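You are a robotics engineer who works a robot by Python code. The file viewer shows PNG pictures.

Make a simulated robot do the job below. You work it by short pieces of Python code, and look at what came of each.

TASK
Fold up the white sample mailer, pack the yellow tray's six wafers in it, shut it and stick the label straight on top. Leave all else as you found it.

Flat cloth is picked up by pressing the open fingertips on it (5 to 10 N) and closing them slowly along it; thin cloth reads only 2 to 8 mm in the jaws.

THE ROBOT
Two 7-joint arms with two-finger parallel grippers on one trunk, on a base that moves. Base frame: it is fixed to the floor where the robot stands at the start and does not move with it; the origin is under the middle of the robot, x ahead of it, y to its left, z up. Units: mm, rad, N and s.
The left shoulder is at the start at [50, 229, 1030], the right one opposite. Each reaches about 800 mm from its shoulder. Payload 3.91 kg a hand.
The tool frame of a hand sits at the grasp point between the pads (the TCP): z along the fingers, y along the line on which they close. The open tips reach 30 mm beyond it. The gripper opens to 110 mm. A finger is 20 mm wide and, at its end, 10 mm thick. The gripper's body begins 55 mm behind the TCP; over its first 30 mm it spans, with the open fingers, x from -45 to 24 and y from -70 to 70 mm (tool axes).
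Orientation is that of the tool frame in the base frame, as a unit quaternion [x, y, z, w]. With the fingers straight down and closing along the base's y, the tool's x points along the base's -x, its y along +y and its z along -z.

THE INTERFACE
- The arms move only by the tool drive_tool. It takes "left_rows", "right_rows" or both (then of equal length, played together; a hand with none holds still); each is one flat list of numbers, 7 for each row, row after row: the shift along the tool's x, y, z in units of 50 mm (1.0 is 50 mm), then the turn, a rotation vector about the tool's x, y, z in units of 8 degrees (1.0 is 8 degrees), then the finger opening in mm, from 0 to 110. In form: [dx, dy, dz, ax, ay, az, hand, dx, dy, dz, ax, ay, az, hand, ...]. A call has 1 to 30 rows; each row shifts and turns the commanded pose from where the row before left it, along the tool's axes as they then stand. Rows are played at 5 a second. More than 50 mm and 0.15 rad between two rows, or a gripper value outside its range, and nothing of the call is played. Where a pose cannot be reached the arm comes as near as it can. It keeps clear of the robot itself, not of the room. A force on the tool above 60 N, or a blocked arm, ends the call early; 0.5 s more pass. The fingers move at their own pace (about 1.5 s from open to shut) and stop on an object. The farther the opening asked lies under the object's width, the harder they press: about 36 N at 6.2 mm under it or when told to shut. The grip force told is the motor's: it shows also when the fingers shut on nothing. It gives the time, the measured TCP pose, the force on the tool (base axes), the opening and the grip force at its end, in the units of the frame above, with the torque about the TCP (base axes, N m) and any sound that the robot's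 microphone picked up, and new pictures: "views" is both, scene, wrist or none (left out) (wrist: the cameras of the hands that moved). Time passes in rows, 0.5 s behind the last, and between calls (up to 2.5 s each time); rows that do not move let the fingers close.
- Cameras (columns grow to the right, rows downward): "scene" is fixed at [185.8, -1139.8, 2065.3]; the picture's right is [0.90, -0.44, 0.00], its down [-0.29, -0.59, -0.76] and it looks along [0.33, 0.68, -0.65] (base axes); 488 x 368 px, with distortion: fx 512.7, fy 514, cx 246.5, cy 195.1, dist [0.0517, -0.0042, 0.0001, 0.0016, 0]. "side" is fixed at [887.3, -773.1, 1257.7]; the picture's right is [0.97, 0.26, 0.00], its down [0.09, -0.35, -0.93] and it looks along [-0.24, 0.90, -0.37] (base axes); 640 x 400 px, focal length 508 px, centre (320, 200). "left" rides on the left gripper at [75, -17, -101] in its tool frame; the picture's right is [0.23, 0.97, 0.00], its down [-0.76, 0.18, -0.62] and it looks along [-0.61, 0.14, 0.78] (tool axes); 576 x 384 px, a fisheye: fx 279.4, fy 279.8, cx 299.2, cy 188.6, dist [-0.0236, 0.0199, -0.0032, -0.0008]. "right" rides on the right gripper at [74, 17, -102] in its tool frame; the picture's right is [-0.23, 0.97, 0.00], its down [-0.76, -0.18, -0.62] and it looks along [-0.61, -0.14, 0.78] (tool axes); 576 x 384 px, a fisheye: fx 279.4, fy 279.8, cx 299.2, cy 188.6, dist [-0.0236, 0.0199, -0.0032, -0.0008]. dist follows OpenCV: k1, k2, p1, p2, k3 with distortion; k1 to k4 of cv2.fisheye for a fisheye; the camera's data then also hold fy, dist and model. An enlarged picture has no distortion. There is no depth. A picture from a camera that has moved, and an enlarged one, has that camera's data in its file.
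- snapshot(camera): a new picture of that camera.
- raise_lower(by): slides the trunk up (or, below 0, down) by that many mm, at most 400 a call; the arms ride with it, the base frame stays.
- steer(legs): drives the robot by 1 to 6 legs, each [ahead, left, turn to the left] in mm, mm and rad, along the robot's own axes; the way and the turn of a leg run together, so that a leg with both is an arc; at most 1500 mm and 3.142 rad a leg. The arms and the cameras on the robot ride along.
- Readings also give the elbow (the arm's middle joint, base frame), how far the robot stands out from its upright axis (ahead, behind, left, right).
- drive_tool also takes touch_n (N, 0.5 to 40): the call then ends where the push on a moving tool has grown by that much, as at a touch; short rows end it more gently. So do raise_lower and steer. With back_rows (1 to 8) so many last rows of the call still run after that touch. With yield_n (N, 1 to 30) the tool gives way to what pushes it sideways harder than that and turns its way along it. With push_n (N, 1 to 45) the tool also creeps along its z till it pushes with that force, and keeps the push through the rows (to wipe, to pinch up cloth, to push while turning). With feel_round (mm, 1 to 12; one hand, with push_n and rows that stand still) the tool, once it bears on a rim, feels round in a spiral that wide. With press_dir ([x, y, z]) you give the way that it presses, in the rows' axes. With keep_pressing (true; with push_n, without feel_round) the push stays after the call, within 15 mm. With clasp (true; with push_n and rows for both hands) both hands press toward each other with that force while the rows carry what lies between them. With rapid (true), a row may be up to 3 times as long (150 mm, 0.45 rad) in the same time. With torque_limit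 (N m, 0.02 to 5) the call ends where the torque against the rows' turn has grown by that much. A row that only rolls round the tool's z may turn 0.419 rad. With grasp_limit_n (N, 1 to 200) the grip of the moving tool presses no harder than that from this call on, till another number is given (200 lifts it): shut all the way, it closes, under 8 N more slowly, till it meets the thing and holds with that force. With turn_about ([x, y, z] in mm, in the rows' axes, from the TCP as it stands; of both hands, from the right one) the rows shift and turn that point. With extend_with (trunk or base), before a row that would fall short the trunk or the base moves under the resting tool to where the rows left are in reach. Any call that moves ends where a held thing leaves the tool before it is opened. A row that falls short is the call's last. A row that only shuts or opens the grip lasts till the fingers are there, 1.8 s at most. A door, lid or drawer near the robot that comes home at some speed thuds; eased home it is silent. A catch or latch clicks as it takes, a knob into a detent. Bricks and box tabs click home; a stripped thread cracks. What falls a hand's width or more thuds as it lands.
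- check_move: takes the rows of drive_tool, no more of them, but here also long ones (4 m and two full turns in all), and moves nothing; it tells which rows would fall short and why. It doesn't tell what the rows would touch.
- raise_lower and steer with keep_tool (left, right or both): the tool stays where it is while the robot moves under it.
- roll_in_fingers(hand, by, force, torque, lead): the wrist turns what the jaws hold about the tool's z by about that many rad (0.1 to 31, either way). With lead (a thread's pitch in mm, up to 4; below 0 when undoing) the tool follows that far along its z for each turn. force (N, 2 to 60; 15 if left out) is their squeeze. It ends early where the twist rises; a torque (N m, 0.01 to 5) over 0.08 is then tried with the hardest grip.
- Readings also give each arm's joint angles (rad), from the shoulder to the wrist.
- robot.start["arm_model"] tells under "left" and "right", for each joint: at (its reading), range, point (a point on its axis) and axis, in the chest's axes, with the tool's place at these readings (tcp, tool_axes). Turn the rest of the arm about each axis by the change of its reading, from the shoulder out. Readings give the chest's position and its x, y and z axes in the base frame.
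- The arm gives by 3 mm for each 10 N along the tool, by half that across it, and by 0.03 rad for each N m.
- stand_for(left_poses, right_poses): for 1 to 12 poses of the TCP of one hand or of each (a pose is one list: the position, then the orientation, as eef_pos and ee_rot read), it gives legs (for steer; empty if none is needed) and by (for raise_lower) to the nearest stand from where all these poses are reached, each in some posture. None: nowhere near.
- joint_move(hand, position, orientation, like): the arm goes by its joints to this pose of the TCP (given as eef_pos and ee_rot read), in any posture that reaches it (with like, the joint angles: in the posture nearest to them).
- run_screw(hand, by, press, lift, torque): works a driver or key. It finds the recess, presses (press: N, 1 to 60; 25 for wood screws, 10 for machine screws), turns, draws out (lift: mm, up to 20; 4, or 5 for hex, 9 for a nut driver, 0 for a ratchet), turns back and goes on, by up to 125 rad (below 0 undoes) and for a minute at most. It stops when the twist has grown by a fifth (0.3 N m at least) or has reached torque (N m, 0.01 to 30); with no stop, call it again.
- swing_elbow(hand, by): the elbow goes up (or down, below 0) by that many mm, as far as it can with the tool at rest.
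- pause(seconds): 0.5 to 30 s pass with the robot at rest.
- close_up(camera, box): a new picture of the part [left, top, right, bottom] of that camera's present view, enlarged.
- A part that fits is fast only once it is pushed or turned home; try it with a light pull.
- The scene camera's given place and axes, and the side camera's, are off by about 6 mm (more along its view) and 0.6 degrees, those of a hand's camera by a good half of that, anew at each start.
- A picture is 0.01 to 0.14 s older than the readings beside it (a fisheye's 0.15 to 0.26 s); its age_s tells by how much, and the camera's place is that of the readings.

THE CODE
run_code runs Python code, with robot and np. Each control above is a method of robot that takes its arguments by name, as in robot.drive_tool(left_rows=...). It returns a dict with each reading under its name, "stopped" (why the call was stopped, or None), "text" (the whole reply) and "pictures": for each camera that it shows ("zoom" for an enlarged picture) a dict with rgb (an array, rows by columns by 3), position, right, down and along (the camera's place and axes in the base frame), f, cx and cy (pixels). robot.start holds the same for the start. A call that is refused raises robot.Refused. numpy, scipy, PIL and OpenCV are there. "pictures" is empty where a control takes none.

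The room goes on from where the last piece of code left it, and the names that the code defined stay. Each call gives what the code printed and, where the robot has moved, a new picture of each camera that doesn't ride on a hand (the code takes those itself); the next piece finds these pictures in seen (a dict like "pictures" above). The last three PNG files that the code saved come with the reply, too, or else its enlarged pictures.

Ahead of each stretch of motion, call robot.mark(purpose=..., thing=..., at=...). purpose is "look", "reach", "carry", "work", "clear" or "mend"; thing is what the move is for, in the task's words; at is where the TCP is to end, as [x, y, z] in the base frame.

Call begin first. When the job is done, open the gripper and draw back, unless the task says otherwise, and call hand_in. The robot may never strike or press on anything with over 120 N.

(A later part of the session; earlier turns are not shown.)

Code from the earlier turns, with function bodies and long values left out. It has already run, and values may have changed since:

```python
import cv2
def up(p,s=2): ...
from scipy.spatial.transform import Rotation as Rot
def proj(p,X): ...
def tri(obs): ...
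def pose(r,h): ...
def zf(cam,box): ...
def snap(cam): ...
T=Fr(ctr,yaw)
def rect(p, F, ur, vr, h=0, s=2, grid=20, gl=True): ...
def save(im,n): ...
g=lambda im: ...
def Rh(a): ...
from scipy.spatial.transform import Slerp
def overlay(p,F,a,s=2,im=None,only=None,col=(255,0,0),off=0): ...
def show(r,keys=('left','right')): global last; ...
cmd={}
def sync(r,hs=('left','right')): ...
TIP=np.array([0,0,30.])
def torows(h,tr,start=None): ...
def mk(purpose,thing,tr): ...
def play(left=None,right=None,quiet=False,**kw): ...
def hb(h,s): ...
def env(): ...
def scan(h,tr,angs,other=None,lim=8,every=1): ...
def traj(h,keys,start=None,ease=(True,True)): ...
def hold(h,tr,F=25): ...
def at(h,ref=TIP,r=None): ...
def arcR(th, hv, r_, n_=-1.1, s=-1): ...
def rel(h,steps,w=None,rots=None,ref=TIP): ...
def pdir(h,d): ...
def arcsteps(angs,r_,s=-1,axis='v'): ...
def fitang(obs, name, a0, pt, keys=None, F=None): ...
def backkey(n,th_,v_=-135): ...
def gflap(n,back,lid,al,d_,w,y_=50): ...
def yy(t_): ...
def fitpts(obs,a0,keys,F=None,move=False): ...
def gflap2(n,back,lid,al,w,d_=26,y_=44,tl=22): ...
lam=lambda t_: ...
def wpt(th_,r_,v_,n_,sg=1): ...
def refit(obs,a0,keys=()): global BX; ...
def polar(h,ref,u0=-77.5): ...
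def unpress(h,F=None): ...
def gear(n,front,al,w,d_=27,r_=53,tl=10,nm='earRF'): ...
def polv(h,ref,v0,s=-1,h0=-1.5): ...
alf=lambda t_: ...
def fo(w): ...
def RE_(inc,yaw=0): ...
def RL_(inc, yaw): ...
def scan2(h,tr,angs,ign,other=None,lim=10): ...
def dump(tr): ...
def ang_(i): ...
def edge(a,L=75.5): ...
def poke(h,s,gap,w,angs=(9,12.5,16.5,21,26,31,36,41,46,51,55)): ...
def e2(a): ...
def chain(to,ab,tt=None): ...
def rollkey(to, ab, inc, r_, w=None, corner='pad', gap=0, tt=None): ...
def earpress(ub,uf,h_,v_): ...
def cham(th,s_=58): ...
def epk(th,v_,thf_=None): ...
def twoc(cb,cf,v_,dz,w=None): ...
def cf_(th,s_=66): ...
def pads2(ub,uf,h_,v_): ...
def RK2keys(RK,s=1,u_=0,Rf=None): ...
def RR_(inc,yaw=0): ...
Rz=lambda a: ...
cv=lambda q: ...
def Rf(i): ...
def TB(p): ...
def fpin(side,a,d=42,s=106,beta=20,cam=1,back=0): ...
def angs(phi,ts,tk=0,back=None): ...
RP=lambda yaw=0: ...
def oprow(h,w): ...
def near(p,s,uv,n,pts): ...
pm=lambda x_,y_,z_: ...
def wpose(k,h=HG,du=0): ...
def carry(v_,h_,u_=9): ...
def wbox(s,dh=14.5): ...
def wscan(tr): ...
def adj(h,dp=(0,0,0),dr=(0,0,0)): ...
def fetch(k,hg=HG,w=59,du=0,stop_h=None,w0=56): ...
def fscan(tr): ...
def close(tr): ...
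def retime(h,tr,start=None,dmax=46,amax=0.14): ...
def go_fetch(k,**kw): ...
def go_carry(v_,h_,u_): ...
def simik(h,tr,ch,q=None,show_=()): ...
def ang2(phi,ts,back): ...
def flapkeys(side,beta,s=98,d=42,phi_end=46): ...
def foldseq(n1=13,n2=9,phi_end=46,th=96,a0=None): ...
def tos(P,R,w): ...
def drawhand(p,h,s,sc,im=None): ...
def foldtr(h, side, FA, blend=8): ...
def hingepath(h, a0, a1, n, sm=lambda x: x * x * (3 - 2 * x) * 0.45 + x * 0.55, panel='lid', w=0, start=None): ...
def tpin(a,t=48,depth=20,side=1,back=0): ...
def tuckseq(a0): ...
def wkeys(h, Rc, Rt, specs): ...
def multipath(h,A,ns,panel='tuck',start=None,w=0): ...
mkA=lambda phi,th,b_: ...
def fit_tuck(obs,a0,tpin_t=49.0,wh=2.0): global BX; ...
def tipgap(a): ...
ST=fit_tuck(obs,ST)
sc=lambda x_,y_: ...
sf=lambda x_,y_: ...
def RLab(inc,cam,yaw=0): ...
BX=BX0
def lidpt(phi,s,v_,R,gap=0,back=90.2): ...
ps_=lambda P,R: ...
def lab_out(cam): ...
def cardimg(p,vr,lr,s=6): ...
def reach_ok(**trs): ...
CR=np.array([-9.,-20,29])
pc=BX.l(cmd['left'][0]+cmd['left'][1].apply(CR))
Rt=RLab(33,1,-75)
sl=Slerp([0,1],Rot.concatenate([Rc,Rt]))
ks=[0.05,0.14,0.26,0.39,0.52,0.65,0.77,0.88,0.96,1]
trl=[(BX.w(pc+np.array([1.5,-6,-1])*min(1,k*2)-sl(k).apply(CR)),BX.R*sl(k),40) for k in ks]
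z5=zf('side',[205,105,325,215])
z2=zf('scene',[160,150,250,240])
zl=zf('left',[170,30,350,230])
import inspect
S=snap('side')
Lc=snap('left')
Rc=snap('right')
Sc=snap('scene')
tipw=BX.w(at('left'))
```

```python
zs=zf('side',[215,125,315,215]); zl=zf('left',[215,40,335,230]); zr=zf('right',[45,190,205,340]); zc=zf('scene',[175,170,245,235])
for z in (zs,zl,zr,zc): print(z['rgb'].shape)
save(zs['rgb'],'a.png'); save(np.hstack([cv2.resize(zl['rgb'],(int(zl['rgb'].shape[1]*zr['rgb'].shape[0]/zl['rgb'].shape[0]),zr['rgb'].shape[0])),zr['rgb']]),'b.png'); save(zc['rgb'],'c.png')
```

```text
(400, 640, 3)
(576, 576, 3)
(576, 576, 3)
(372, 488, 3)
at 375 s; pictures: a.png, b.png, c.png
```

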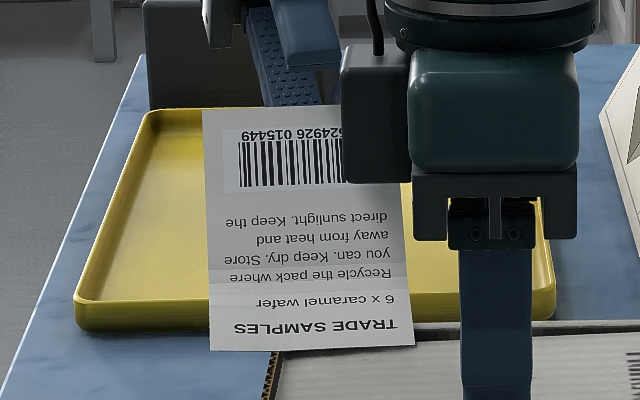

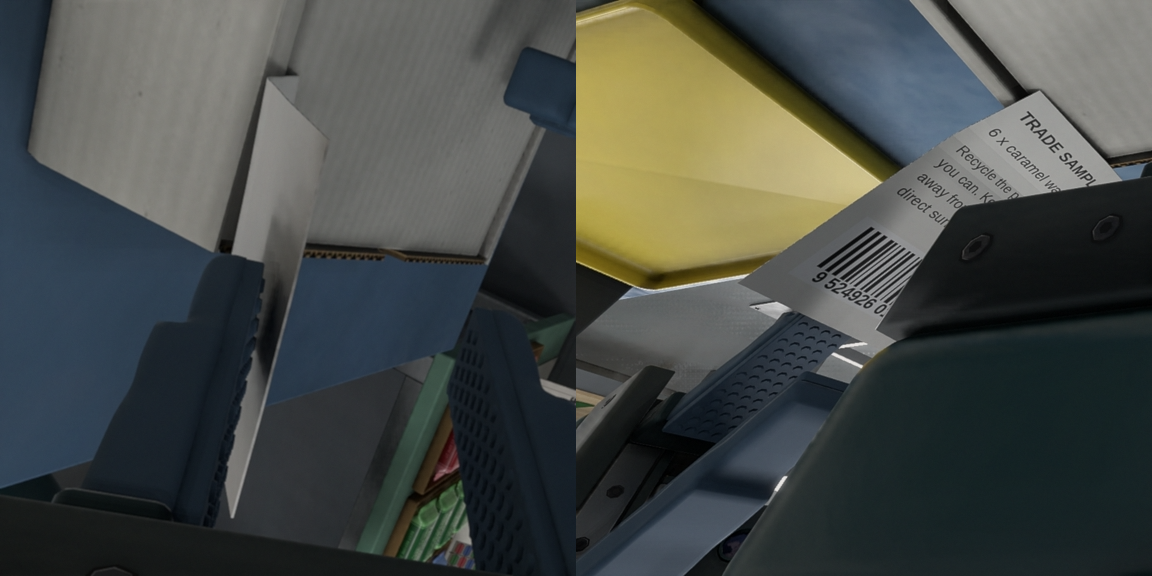

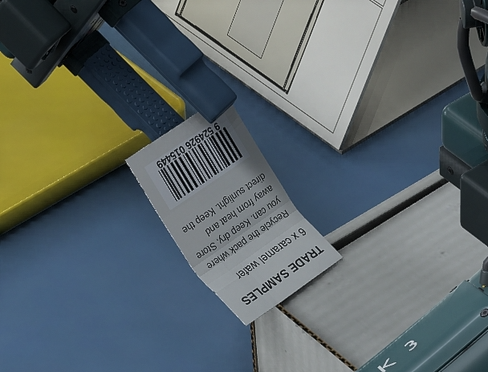

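```python
pL,RL=pose(last,'left')
def toolc(X): return np.round(RL.inv().apply(X-pL),1)
C={}
C['nearA']=tri([(zs,[202,110]),(zc,[125,160])])
C['farA']=tri([(zs,[210,351]),(zc,[247,325])])
C['farB']=tri([(zs,[414,344]),(zc,[342,257]),(zr,[464,90])])
C['nearB']=tri([(zl,[234,517]),(zr,[163,282])])
for k,(X,e) in C.items(): print(k,BX.l(X),toolc(X),e)
for k,(X,e) in C.items(): print(k,proj(zl,X[None]),proj(zr,X[None]),proj(zs,X[None]),proj(zc,X[None]))
print((BX.R.inv()*RL).as_matrix().round(2))
```

```text
nearA [-110.4  187.1  145.8] [-39.7 -19.    9.2] [0.4, 0.4]
farA [-101.5   98.2   79.5] [-54.7 -26.7 119.2] [0.1, 0.1]
farB [-26.8 106.2  76.8] [ 19.4 -22.7 130.8] [0.7, 0.8, 1.3]
nearB [-66.2 228.  150.3] [ 13.7 -30.6 -16.5] [23.3, 23.3]
nearA [[229.  525.8]] [[337.6 365.6]] [[201.5 110.6]] [[125.1 159.5]]
farA [[248.4 327.5]] [[558.  198.3]] [[210.2 350.9]] [[246.9 325.2]]
farB [[299.5  86.2]] [[461.3  92.2]] [[413.8 345.8]] [[343.1 257.9]]
nearB [[159.8 364.1]] [[155.4 345.8]] [[320.   71.1]] [[143.8  82.2]]
[[ 1.   0.1  0.2]
 [ 0.3 -0.5 -0.8]
 [ 0.   0.8 -0.5]]
at 375 s; pictures: none, as the robot has not moved
```

```python
z1=zf('scene',[160,70,262,200]); z2=zf('scene',[190,125,255,195])
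save(up(z1,2),'a.png'); save(up(z2,2.5),'b.png')
print(ST)
print(np.round(last['left_joint angles'],2), np.round(last['right_joint angles'],2))
print([j['range'] for j in robot.start['arm_model']['left']['joints']] if 'joints' in robot.start['arm_model']['left'] else robot.start['arm_model']['left'].keys())
```

```text
{'back': 90.3, 'lid': 90, 'flapR': 87.6, 'earRB': 90, 'front': 88, 'earRF': 90, 'earLF': 90, 'earLB': 90, 'inL': 90, 'outL': 90, 'topL': 90, 'topR': 90, 'inR': 90, 'outR': 90, 'flapL': 87.6, 'tuck': 91}
[ 0.9  1.2 -0.9  2.1 -1.1  0.9  0.8] [ 2.   0.2 -2.2  1.5 -1.   1.2  1. ]
dict_keys(['at', 'range', 'point', 'axis', 'slides', 'tcp', 'tool_axes'])
at 375 s; pictures: a.png, b.png
```

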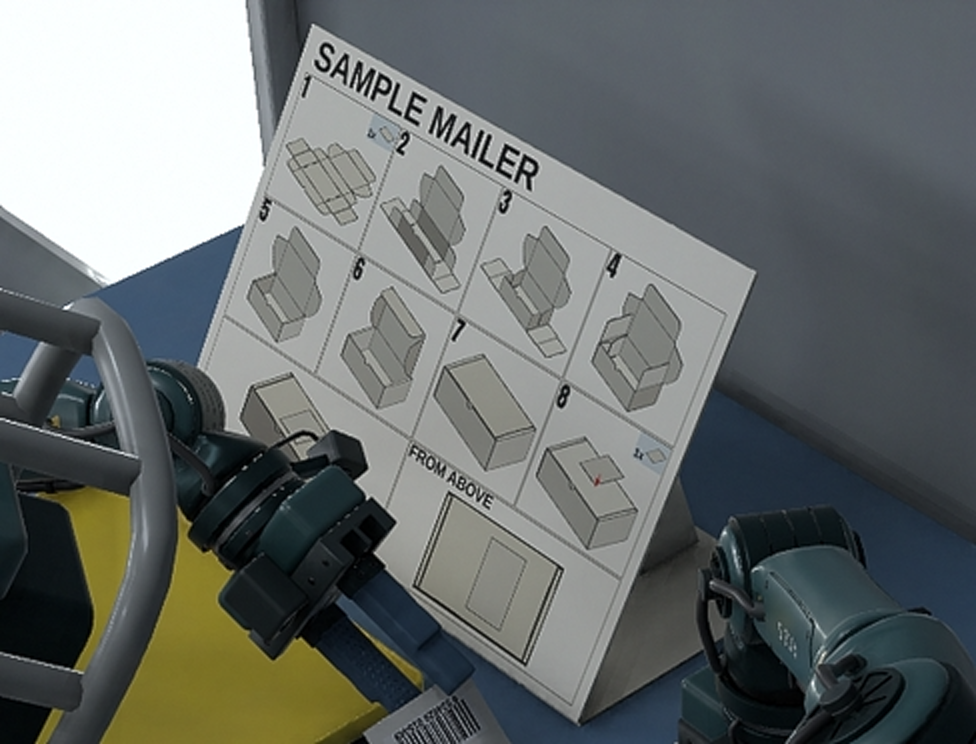

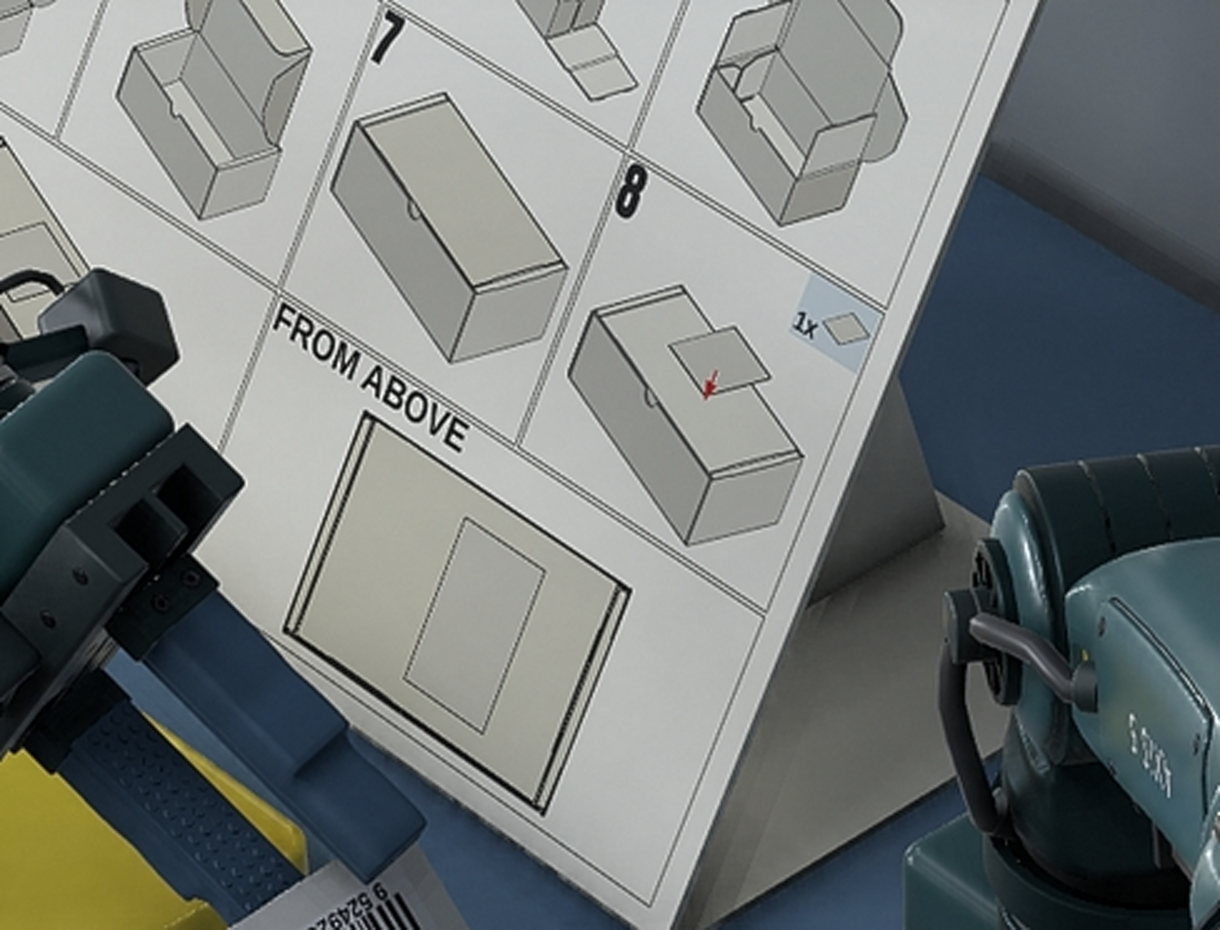

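```python
print([k for k in last.keys() if 'chest' in k or 'trunk' in k]); print(np.round(robot.start['arm_model']['left']['range'],2).tolist())
ch=np.array(last['chest position'] if 'chest position' in last else last['chest'],float); print(ch,T.l(ch))
# closing with the lower pad still
p,R,w=cmd['left']
clo=[(p-R.apply([0,20*f,0]),R,40*(1-f)) for f in (0.2,0.4,0.6,0.8,1.0)]
st=clo[-1]; tip0=BX.l(st[0]+st[1].apply(TIP)); print(tip0)
tl=traj('left',[(5,tip0+[4,0,22],RLab(12,1,-66),0),(5,(-45,120,150),RLab(3,1,-38),0),(7,(-38,-20,130),RLab(3,1,8.3),0),(5,(-38,-20,91),RLab(8,1,8.3),0)],start=st)
E,Q,Wr,El=simik('left',clo+tl,ch,show_=range(4,27,2))
print(E.round(1))
reach_ok(left=clo+tl)
```

```text
['trunk travel left (down, up)', 'chest position', 'chest axes']
[[-1.15, 2.97], [-0.4, 2.57], [-2.57, 2.57], [0.03, 2.51], [-2.86, 2.86], [-2.01, 2.01], [-3.0, 3.0]]
[ 213.5 -241.4 1165.8] [-476.8   34.6  303.3]
[-68.6 182.1 132.9]
  4 [0.81, 1.25, -0.87, 2.08, -1.12, 0.85, 0.75] 0.0 elbow [-333.6  552.2  235.2] wrist [-99.8 363.9 253.3]
  6 [0.69, 1.31, -0.82, 2.1, -0.96, 0.68, 0.6] 0.0 elbow [-353.6  558.6  238.6] wrist [-115.3  375.4  233.9]
  8 [0.52, 1.34, -0.73, 2.13, -0.74, 0.54, 0.38] 0.0 elbow [-368.9  561.6  237.5] wrist [-129.1  381.8  214.8]
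  10 [0.34, 1.34, -0.64, 2.2, -0.61, 0.32, 0.21] 0.0 elbow [-381.3  562.3  231.3] wrist [-152.5  370.9  194.2]
  12 [0.56, 1.3, -0.98, 2.31, -0.59, -0.09, 0.15] 0.0 elbow [-362.3  557.5  225.7] wrist [-179.8  323.3  178.6]
  14 [0.6, 1.11, -1.12, 2.38, -0.54, -0.51, -0.04] 0.0 elbow [-330.7  532.9  181.3] wrist [-203.8  261.   162.1]
  16 [0.6, 0.78, -1.22, 2.4, -0.54, -1.0, -0.27] 0.0 elbow [-287.4  466.5  113.1] wrist [-228.9  175.1  158.5]
  18 [0.56, 0.38, -1.29, 2.24, -0.73, -1.37, -0.4] 0.0 elbow [-263.3  358.4   56. ] wrist [-244.3   74.4  153.2]
  20 [0.54, 0.08, -1.33, 2.0, -0.93, -1.6, -0.42] 0.0 elbow [-261.7  266.8   39.4] wrist [-249.1  -14.   146.2]
  22 [0.52, -0.02, -1.33, 1.88, -0.99, -1.68, -0.4] 0.0 elbow [-266.6  237.1   37.7] wrist [-247.2  -45.2  139.4]
  24 [0.5, -0.01, -1.33, 1.86, -0.98, -1.67, -0.37] 0.0 elbow [-272.7  239.5   33.9] wrist [-246.5  -45.1  127.4]
  26 [0.49, -0.01, -1.33, 1.85, -0.95, -1.67, -0.36] 0.0 elbow [-276.7  240.    31.6] wrist [-245.6  -45.   122.2]
[0. 0. 0. 0. 0. 0. 0. 0. 0. 0. 0. 0. 0. 0. 0. 0. 0. 0. 0. 0. 0. 0. 0. 0. 0. 0. 0.]
every row is in reach
at 375 s; pictures: scene, side
```

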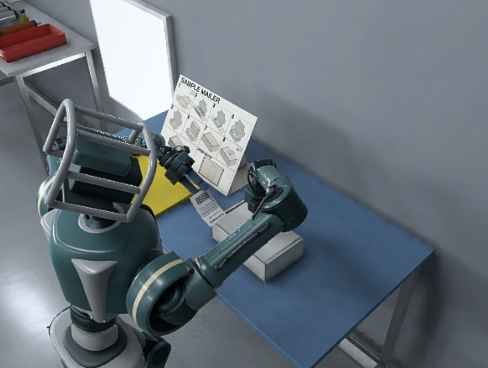

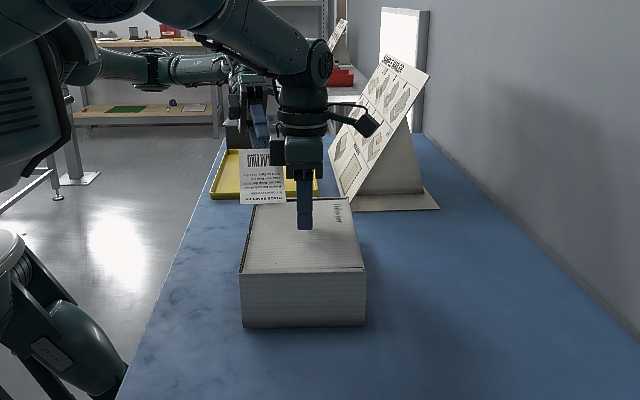

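```python
print([ (b[0],np.round(b[1],0) if not isinstance(b[1],Rot) else '') for b in env()][:3])
p,R,w=cmd['left']
clo=[(p-R.apply([0,18*f,0]),R,40*(1-f)) for f in (0.15,0.35,0.55,0.75,0.92,1.0)]
clo=clo+[clo[-1]]*3
RVIEW=RR_(78,0)*Rz(180)
trr=traj('right',[(9,(42,-38,152),RVIEW,30)])
if reach_ok(left=clo,right=trr):
    mk('mend','label',clo)
    r=play(left=clo,right=trr)
    zs=zf('side',[215,125,315,215]); zl=zf('left',[215,40,335,230]); zc=zf('scene',[175,170,245,235])
    save(zs['rgb'],'a.png'); save(zl['rgb'],'b.png'); save(zc['rgb'],'c.png')
```

```text
[('table', array([ 93., 233., -19.])), ('card', array([156., 457., 131.])), ('cardback', array([217., 458.,  69.]))]
every row is in reach
t 377.8 stopped: None
left tip [-67.1 181.  135. ] z [0.22, -0.81, -0.54] x [0.97, 0.26, 0.01] F [-0.2 -0.2  1. ] w 0.7 8.6 elb [-331.6  551.8  237.9] q [0.82, 1.25, -0.87, 2.08, -1.12, 0.85, 0.75]
right tip [ 42.9 -38.8 151.4] z [-0.0, 0.21, -0.98] x [1.0, -0.0, -0.0] F [-0.  -0.8 -0.8] w 29.9 0.0 elb [-157.3 -293.   423.2] q [2.01, 0.38, -2.07, 1.38, -0.95, 1.2, 0.83]
["left joints allow a turn about the tool's z of: [3.84, -2.269]", "right joints allow a turn about the tool's z of: [2.443, -3.84]"]
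   left meas-cmd [ 1.  -0.   0.3] [-0.2 -0.4  0.2] tq [-0.02, -0.04, -0.04]
   right meas-cmd [ 0.9 -0.9 -0.6] [ 0.1  0.1 -0.1] tq [0.03, -0.02, -0.03]
at 378 s; pictures: scene, side, a.png, b.png, c.png
```

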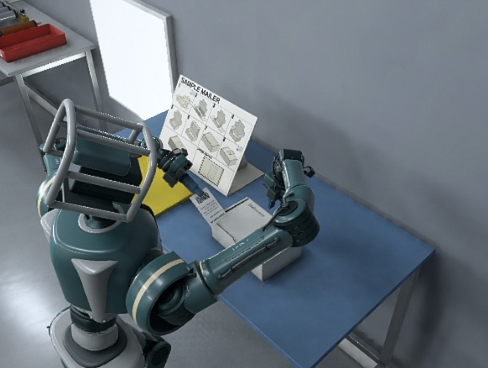

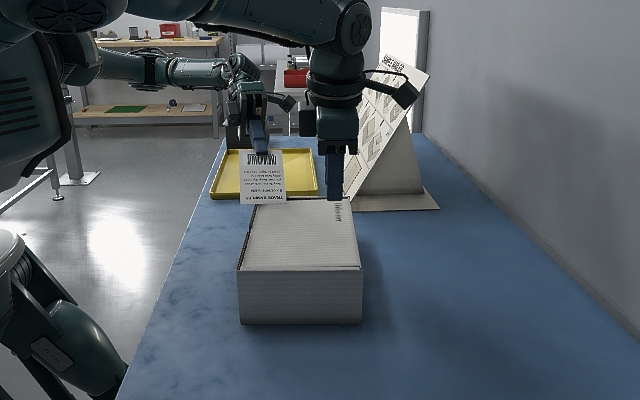

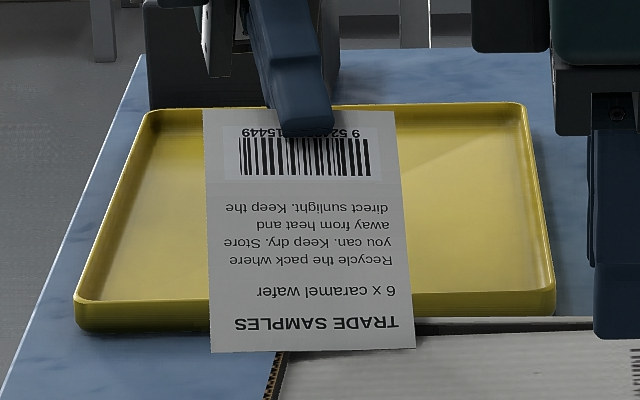

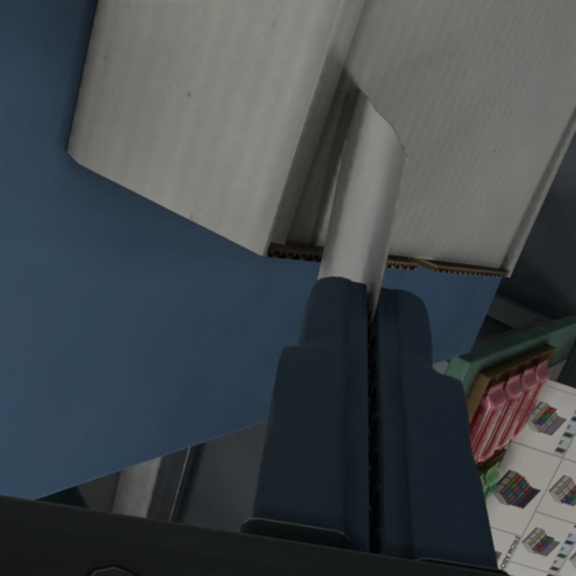

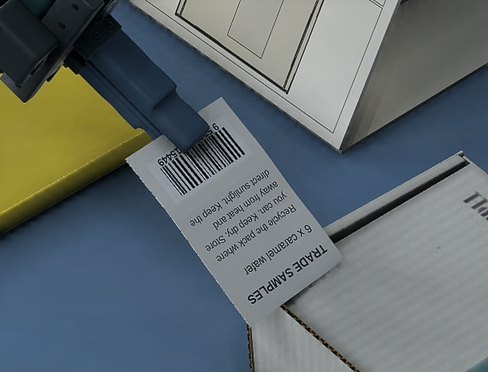

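```python
S2=snap('side'); R2=snap('right'); L2=snap('left')
zb=zf('side',[225,185,385,335])
im=overlay(zb,BX,dict(ST,lid=91.7),s=2,only=['lid','outR','front','outL','topL','topR'])
save(im,'a.png')
save(np.hstack([rect(Rc,BX,(-110,110),(-150,170),h=77,s=2.5),rect(R2,BX,(-110,110),(-150,170),h=77,s=2.5)]),'b.png')
save(np.hstack([cv2.resize(S['rgb'][180:340,220:390],None,fx=4,fy=4,interpolation=cv2.INTER_CUBIC),cv2.resize(S2['rgb'][180:340,220:390],None,fx=4,fy=4,interpolation=cv2.INTER_CUBIC)]),'c.png')
print(last['text'])
```

```text
time_s: 377.8
left_eef_pos: [554.9, 53.1, 1014.3]
left_ee_rot: [0.844, 0.242, 0.135, 0.46]
left_contact_force: [-0.1, -0.2, 1.0]
left_torque: [-0.01, -0.04, -0.04]
left_grip_width: 0.7
left_finger_force: 8.6
left_joint angles: [0.815, 1.25, -0.871, 2.079, -1.121, 0.853, 0.754]
left_elbow: [190.2, 295.3, 1100.4]
right_eef_pos: [739.7, -152.3, 1043.8]
right_ee_rot: [0.984, 0.146, -0.016, -0.104]
right_contact_force: [0.2, -0.8, -0.8]
right_torque: [0.03, -0.01, -0.03]
right_grip_width: 29.9
right_finger_force: 0.0
right_joint angles: [2.014, 0.375, -2.068, 1.384, -0.951, 1.197, 0.827]
right_elbow: [619.2, -453.1, 1285.7]
left joints allow a turn about the tool's z of: [3.84, -2.269]
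right joints allow a turn about the tool's z of: [2.443, -3.84]
trunk travel left (down, up): [-384.0, 119.0]
robot x, y, heading: [214.2, -242.3, 0.314]
stands out: [629.0, 295.0, 588.0, 399.0]
chest position: [213.4, -241.3, 1165.8]
chest axes: [[0.9518, 0.3068, 0.0], [-0.3068, 0.9518, -0.0002], [0.0, 0.0002, 1.0]]
at 378 s; pictures: a.png, b.png, c.png
```

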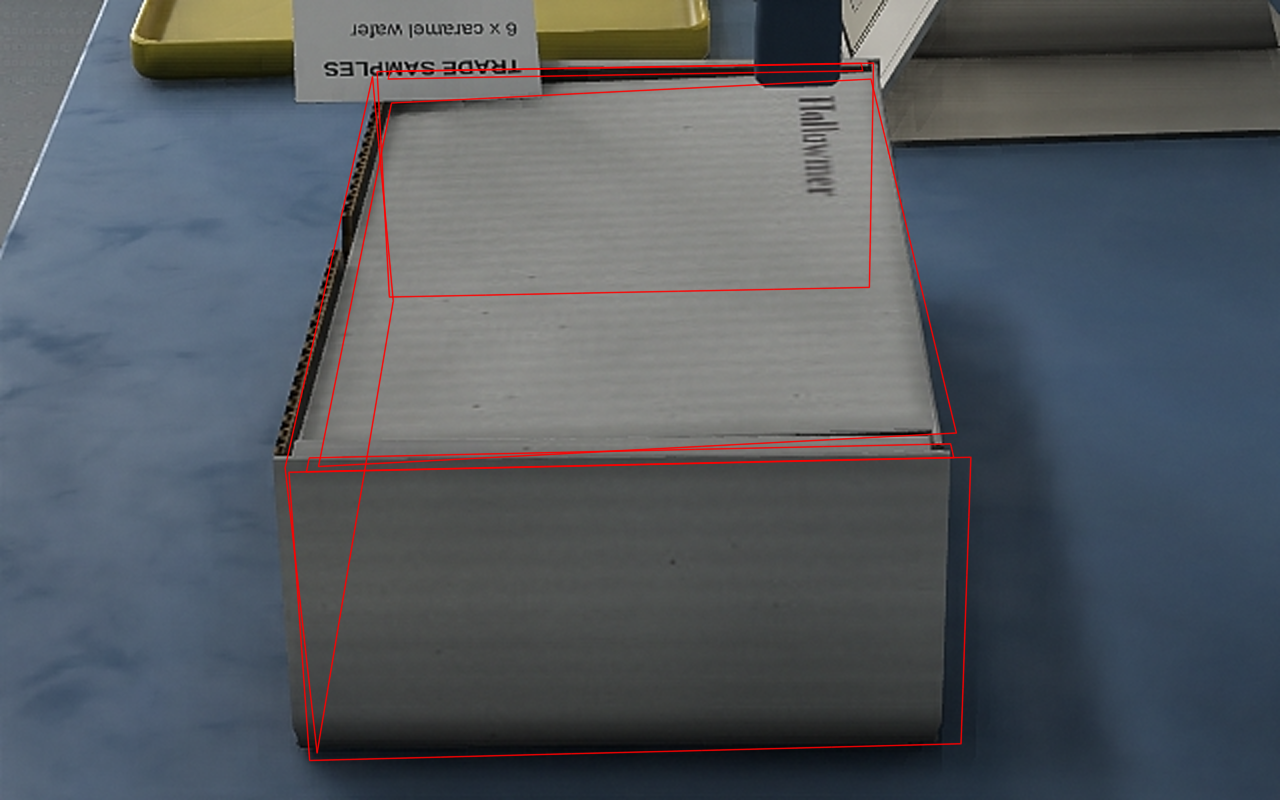

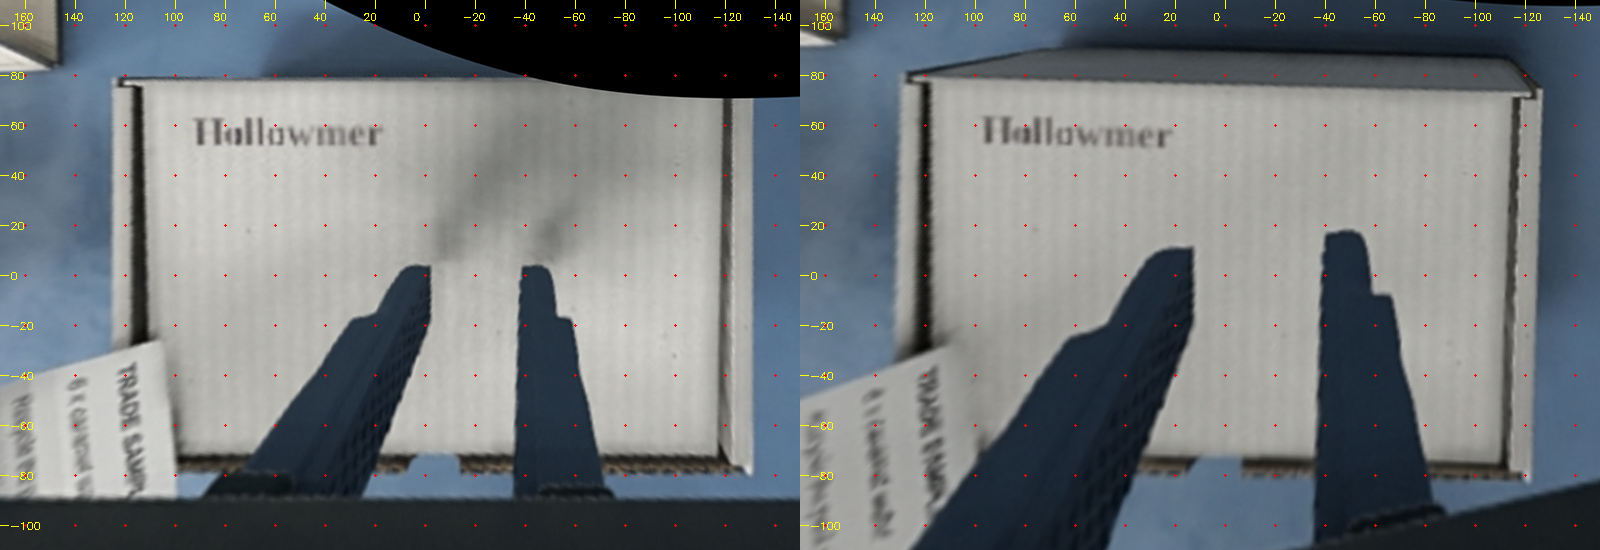

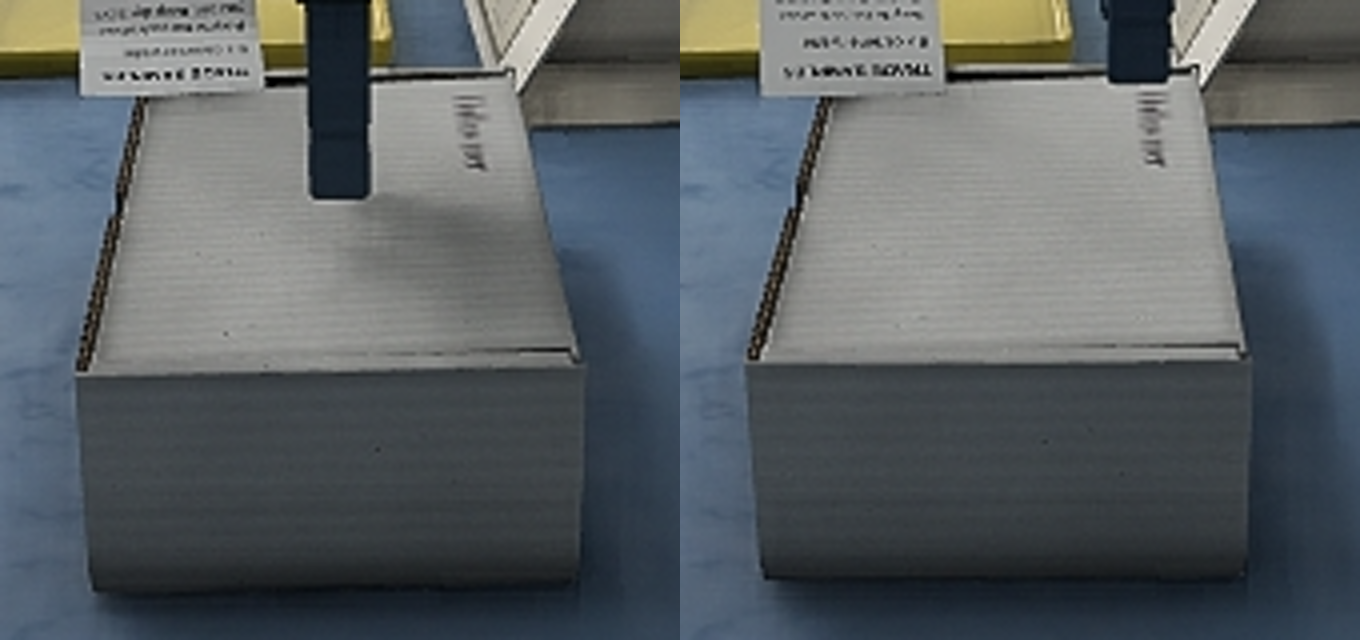

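```python
zs2=zf('side',[232,175,300,217]); zl2=zf('left',[235,55,305,160]); zc2=zf('scene',[195,195,235,230])
print(proj(R2,BX.w(np.array([[-27,106,77.],[-100,98,79]]))))
zr2=zf('right',[110,150,210,260])
save(up(zs2,1.5),'a.png'); save(np.hstack([zl2['rgb'],zr2['rgb']]),'b.png'); save(up(zc2,2),'c.png')
zs=zf('side',[215,125,315,215]); zc=zf('scene',[175,170,245,235])
pL,RL=pose(last,'left')
C={}
C['nearA']=tri([(zs,[202,110]),(zc,[125,160])])
C['nearB']=tri([(zs,[393,111]),(zc,[222,97])])
C['farA']=tri([(zs,[211,352]),(zc,[248,326])])
C['farB']=tri([(zs,[416,348]),(zc,[342,260])])
for k,(X,e) in C.items(): print(k,BX.l(X),toolc(X),e)
```

```text
[[197.8 178.8]
 [227.9 226.2]]
nearA [-110.4  187.1  145.8] [-40.2  -0.    9.5] [0.4, 0.4]
nearB [-35.6 197.5 141.5] [34.8  1.1 20.1] [0.2, 0.2]
farA [-101.2   97.7   79.1] [-55.   -8.1 120.1] [0.1, 0.1]
farB [-26.5 107.5  74.9] [ 19.7  -6.5 131.2] [0.7, 0.7]
at 378 s; pictures: a.png, b.png, c.png
```

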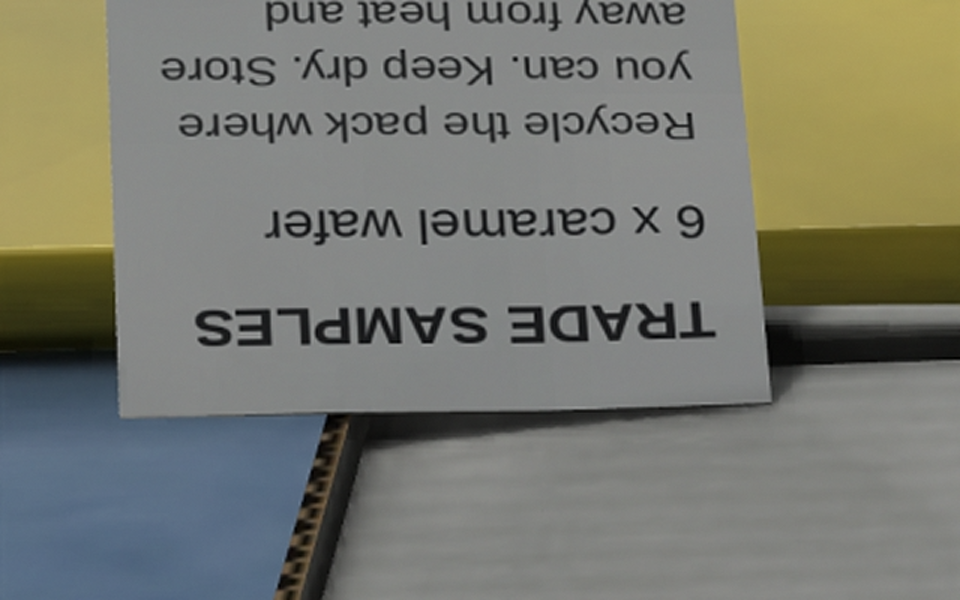

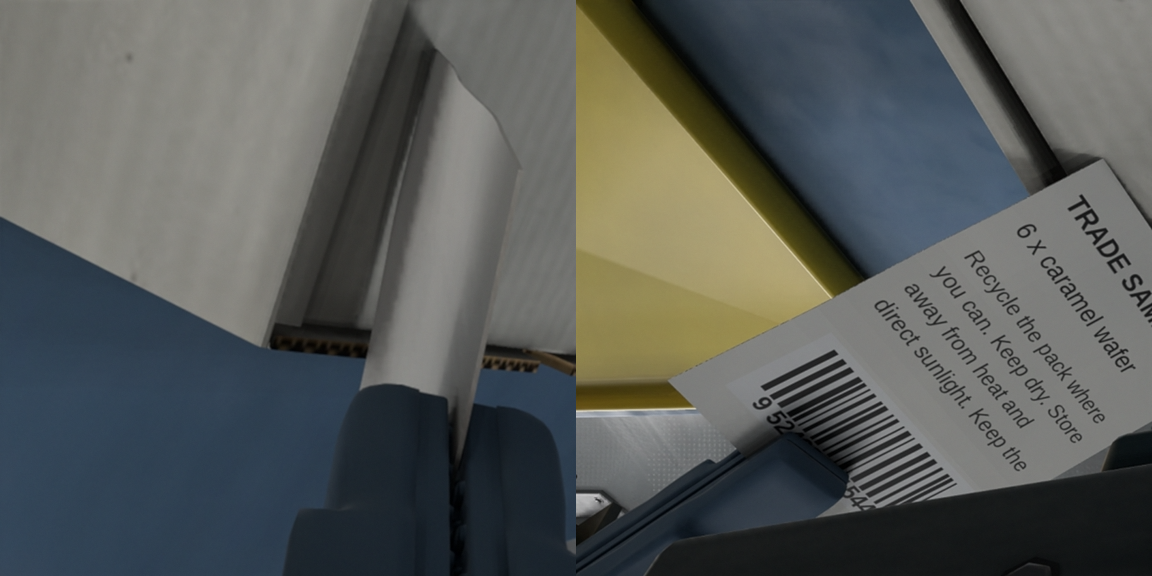

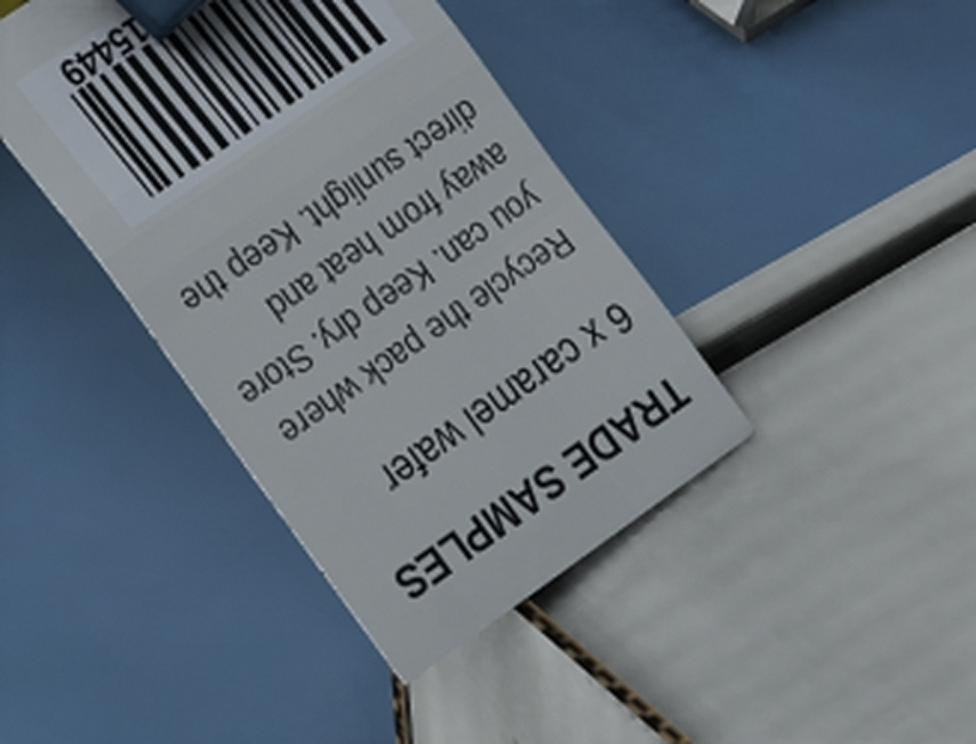

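```python
q=proj(R2,BX.w(np.array([[85,135,77.],[85,-130,77],[-85,-130,77],[-85,135,77]]))); print(q)
zR=zf('right',[150,20,520,290])
im=rect(zR,BX,(-100,100),(-140,145),h=77,s=4,grid=10,gl=True); save(im,'a.png')
zb=zf('side',[225,185,385,335]); save(up(zb,2),'b.png')
```

```text
[[134.5  93. ]
 [431.5  31.4]
 [427.7 211.7]
 [199.6 216.3]]
at 378 s; pictures: a.png, b.png
```

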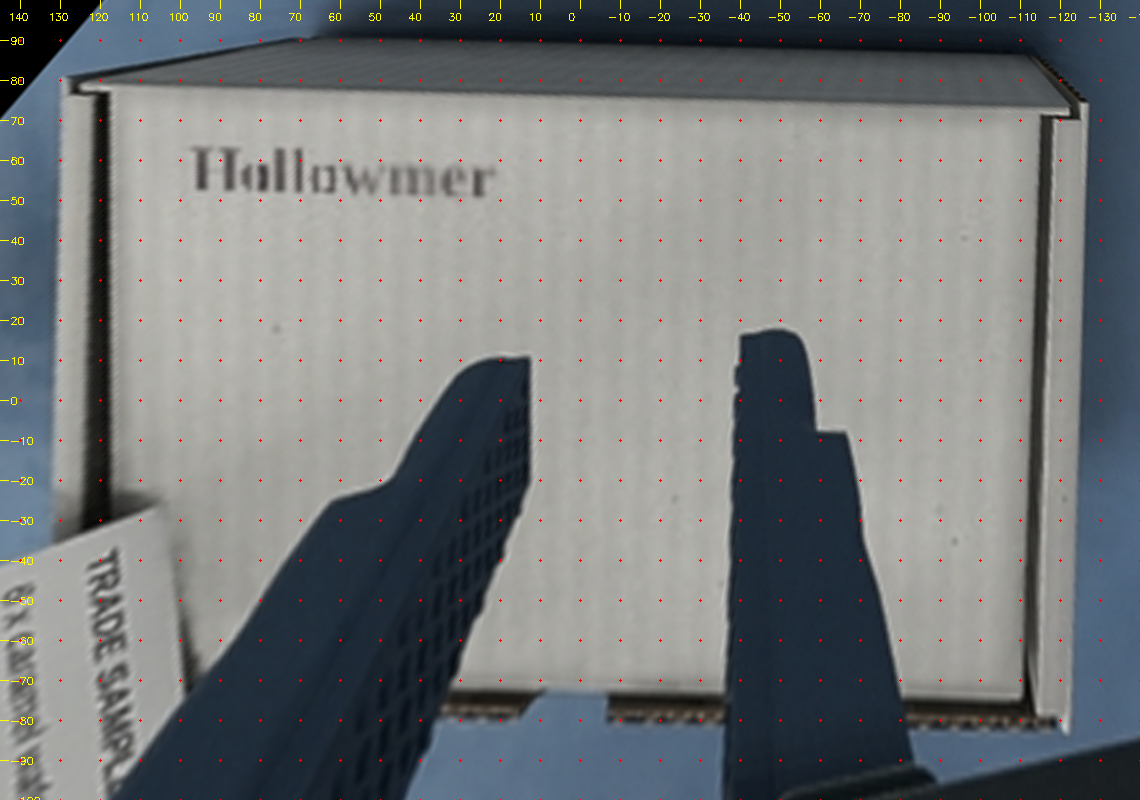

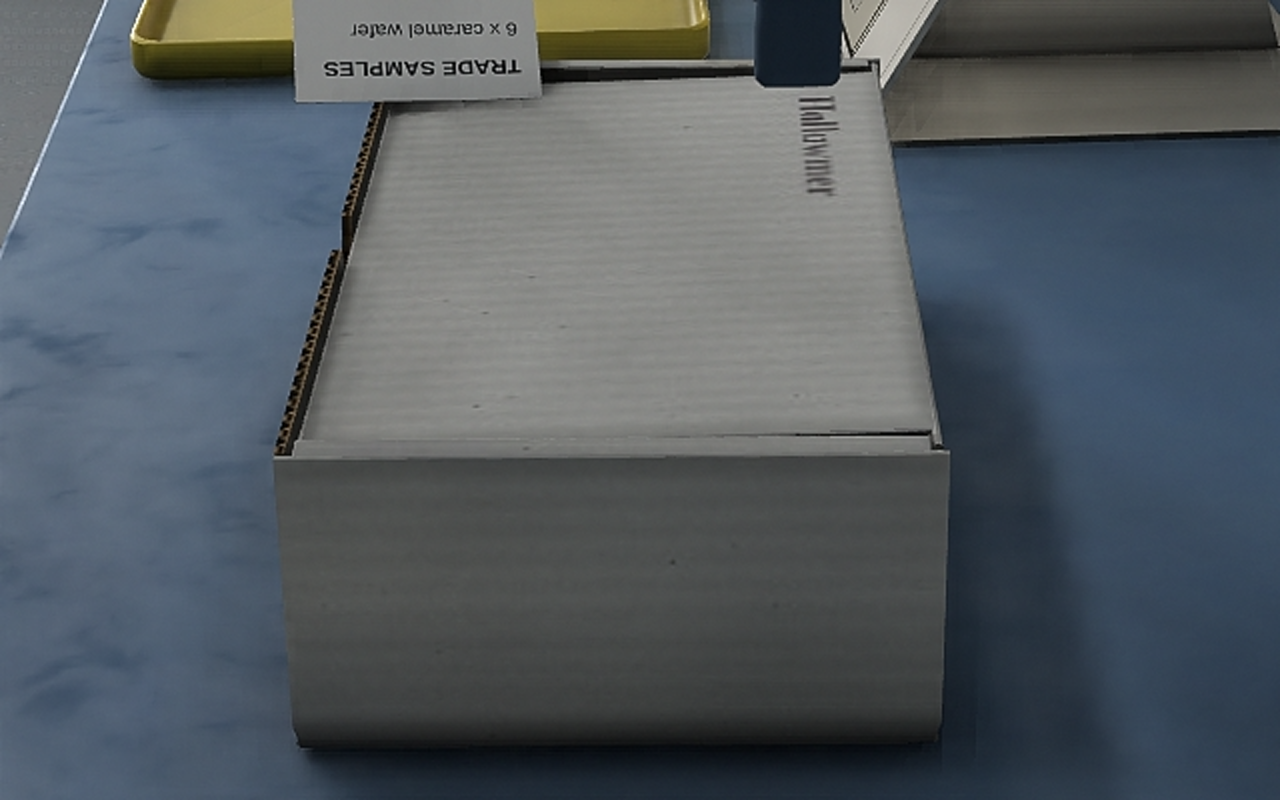

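```python
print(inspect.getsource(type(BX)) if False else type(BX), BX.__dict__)
import copy
BXold=copy.deepcopy(BX)
o_new=BXold.w(np.array([-1.0,3.5,0.])); R_new=BXold.R*Rh(-1.4)
print(o_new,T.l(o_new))
```

```text
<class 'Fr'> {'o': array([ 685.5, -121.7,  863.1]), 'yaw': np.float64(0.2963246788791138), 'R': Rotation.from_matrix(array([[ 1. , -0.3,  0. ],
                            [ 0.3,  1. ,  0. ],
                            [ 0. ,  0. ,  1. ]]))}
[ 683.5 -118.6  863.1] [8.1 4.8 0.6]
at 378 s; pictures: none, as the robot has not moved
```

```python
BX.o=o_new; BX.yaw=BXold.yaw+np.radians(-1.4); BX.R=Rot.from_rotvec([0,0,BX.yaw])
print(BX.l(BXold.w(np.array([-1.0,3.5,0.]))),BX.l(BXold.w(np.array([76.2,0,0.]))),BX.l(BXold.w(np.array([73.2,-122,0.]))))
SK=8.0; LREF=np.array([-2.7,0,14.8])
def RL_(inc,yaw=0): return RLab(inc,1,yaw)*Rot.from_rotvec([0,np.radians(SK),0])
p,R,w=cmd['left']; cur=BX.l(p+R.apply(LREF)); Rl=BX.R.inv()*R*Rot.from_rotvec([0,-np.radians(SK),0]); print(cur,Rl.apply([0,0,1]).round(2),Rl.apply([1,0,0]).round(2))
tl=traj('left',[(4,cur+[1,0,12],RL_(14,-79),0,LREF),(5,(-64,140,152),RL_(4,-50),0,LREF),(9,(-53,-19.5,131),RL_(3,0),0,LREF)])
tl=retime('left',tl); print(len(tl))
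for s in tl:
    Rq=BX.R.inv()*s[1]*Rot.from_rotvec([0,-np.radians(SK),0]); n_=BX.l(s[0]+s[1].apply(LREF)); z_=Rq.apply([0,0,1]); dr=27*np.hypot(z_[0],z_[1])
    print(n_, np.round(n_+Rq.apply([0,-dr,110]),0))
scan('left',tl,dict(ST,lid=91.7),lim=20)
reach_ok(left=tl)
save(rect(zR,BX,(-100,100),(-140,145),h=77,s=4,grid=10,gl=True),'a.png')
```

```text
[0. 0. 0.] [77.3 -1.6  0. ] [  77.2 -123.6    0. ]
[-77.8 187.3 142.8] [ 0.1 -0.8 -0.5] [ 1.   0.2 -0.1]
18
[-77.9 187.7 145.1] [-67. 102.  72.]
[-77.7 187.8 149.6] [-64.  98.  83.]
[-77.4 187.7 153.7] [-61.  93.  94.]
[-76.8 187.3 154.8] [-58.  89. 103.]
[-75.9 183.4 154.3] [-46.  86. 106.]
[-73.2 175.5 153.7] [-33.  80. 108.]
[-69.6 164.7 153.1] [-19.  72. 111.]
[-66.2 152.5 152.6] [ -6.  64. 114.]
[-64. 140. 152.] [  5.  57. 117.]
[-62.7 125.4 151.2] [ 14.  50. 117.]
[-61.3 106.9 149.4] [ 23.  39. 115.]
[-59.9  85.6 146.7] [ 30.  26. 113.]
[-58.5  63.2 143.6] [ 37.  13. 110.]
[-57.2  40.8 140.2] [ 43.  -0. 107.]
[-56.  20. 137.] [ 48. -11. 104.]
[-54.8   2.1 134.2] [ 51. -19. 101.]
[-53.8 -11.5 132.1] [ 54. -22.  99.]
[-53.  -19.5 131. ] [ 55. -19.  98.]
every row is in reach
at 378 s; pictures: scene, side, a.png
```

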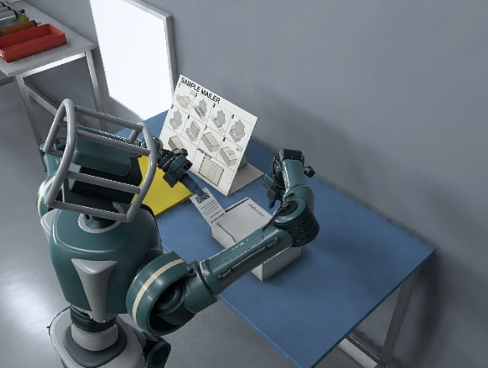

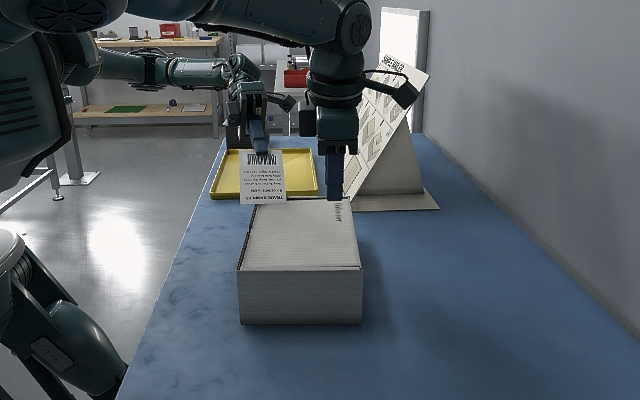

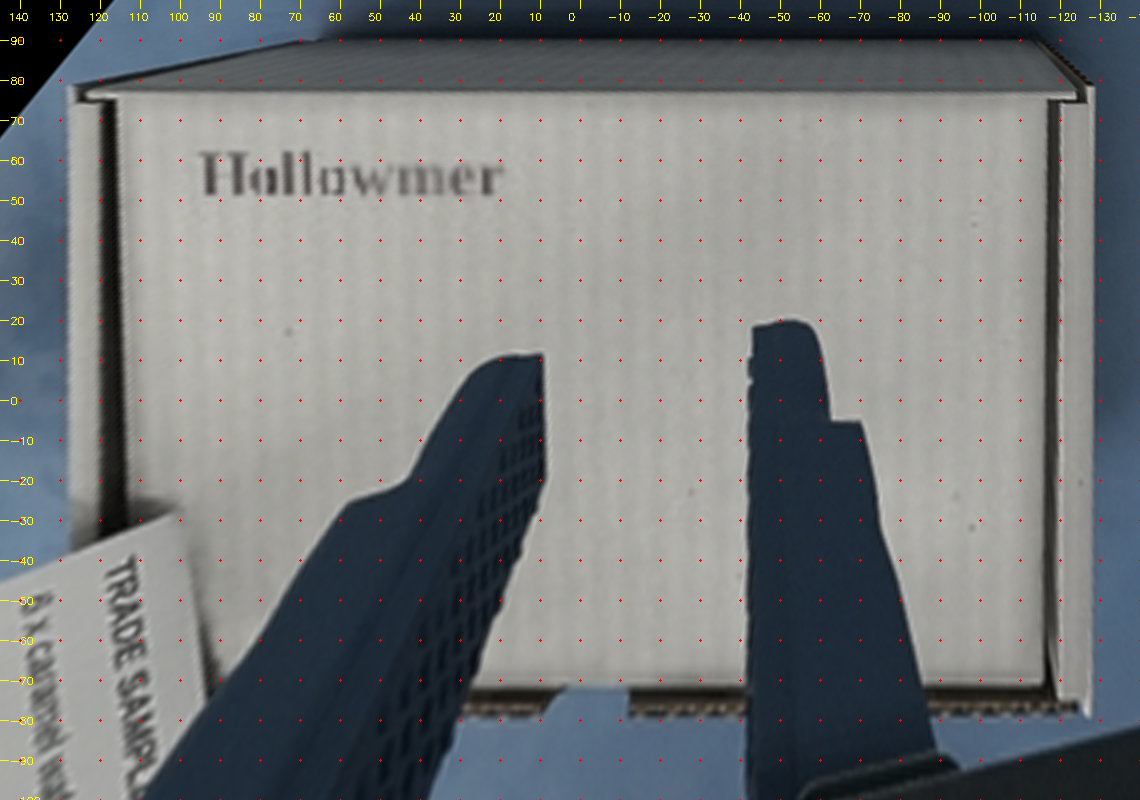

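```python
mk('mend','label',tl)
r=play(left=tl)
zs=zf('side',[235,175,375,275]); zR=zf('right',[150,20,520,290]); zc=zf('scene',[205,185,305,275])
save(up(zs,1.5),'a.png'); save(zR['rgb'],'b.png'); save(up(zc,2),'c.png')
```

```text
t 381.9 stopped: None
left tip [-38.3 -14.7 130.3] z [0.99, 0.14, -0.04] x [-0.14, 0.99, 0.01] F [-0.2  1.3 -0.4] w 0.7 8.1 elb [-239.1  257.9   52.6] q [0.63, 0.05, -1.41, 1.94, -0.91, -1.74, -0.36]
["left joints allow a turn about the tool's z of: [2.967, -1.92]"]
   left meas-cmd [-0.   0.1 -0.2] [ 0.2 -0.4 -0.1] tq [0.04, -0.0, 0.0]
at 382 s; pictures: scene, side, a.png, b.png, c.png
```

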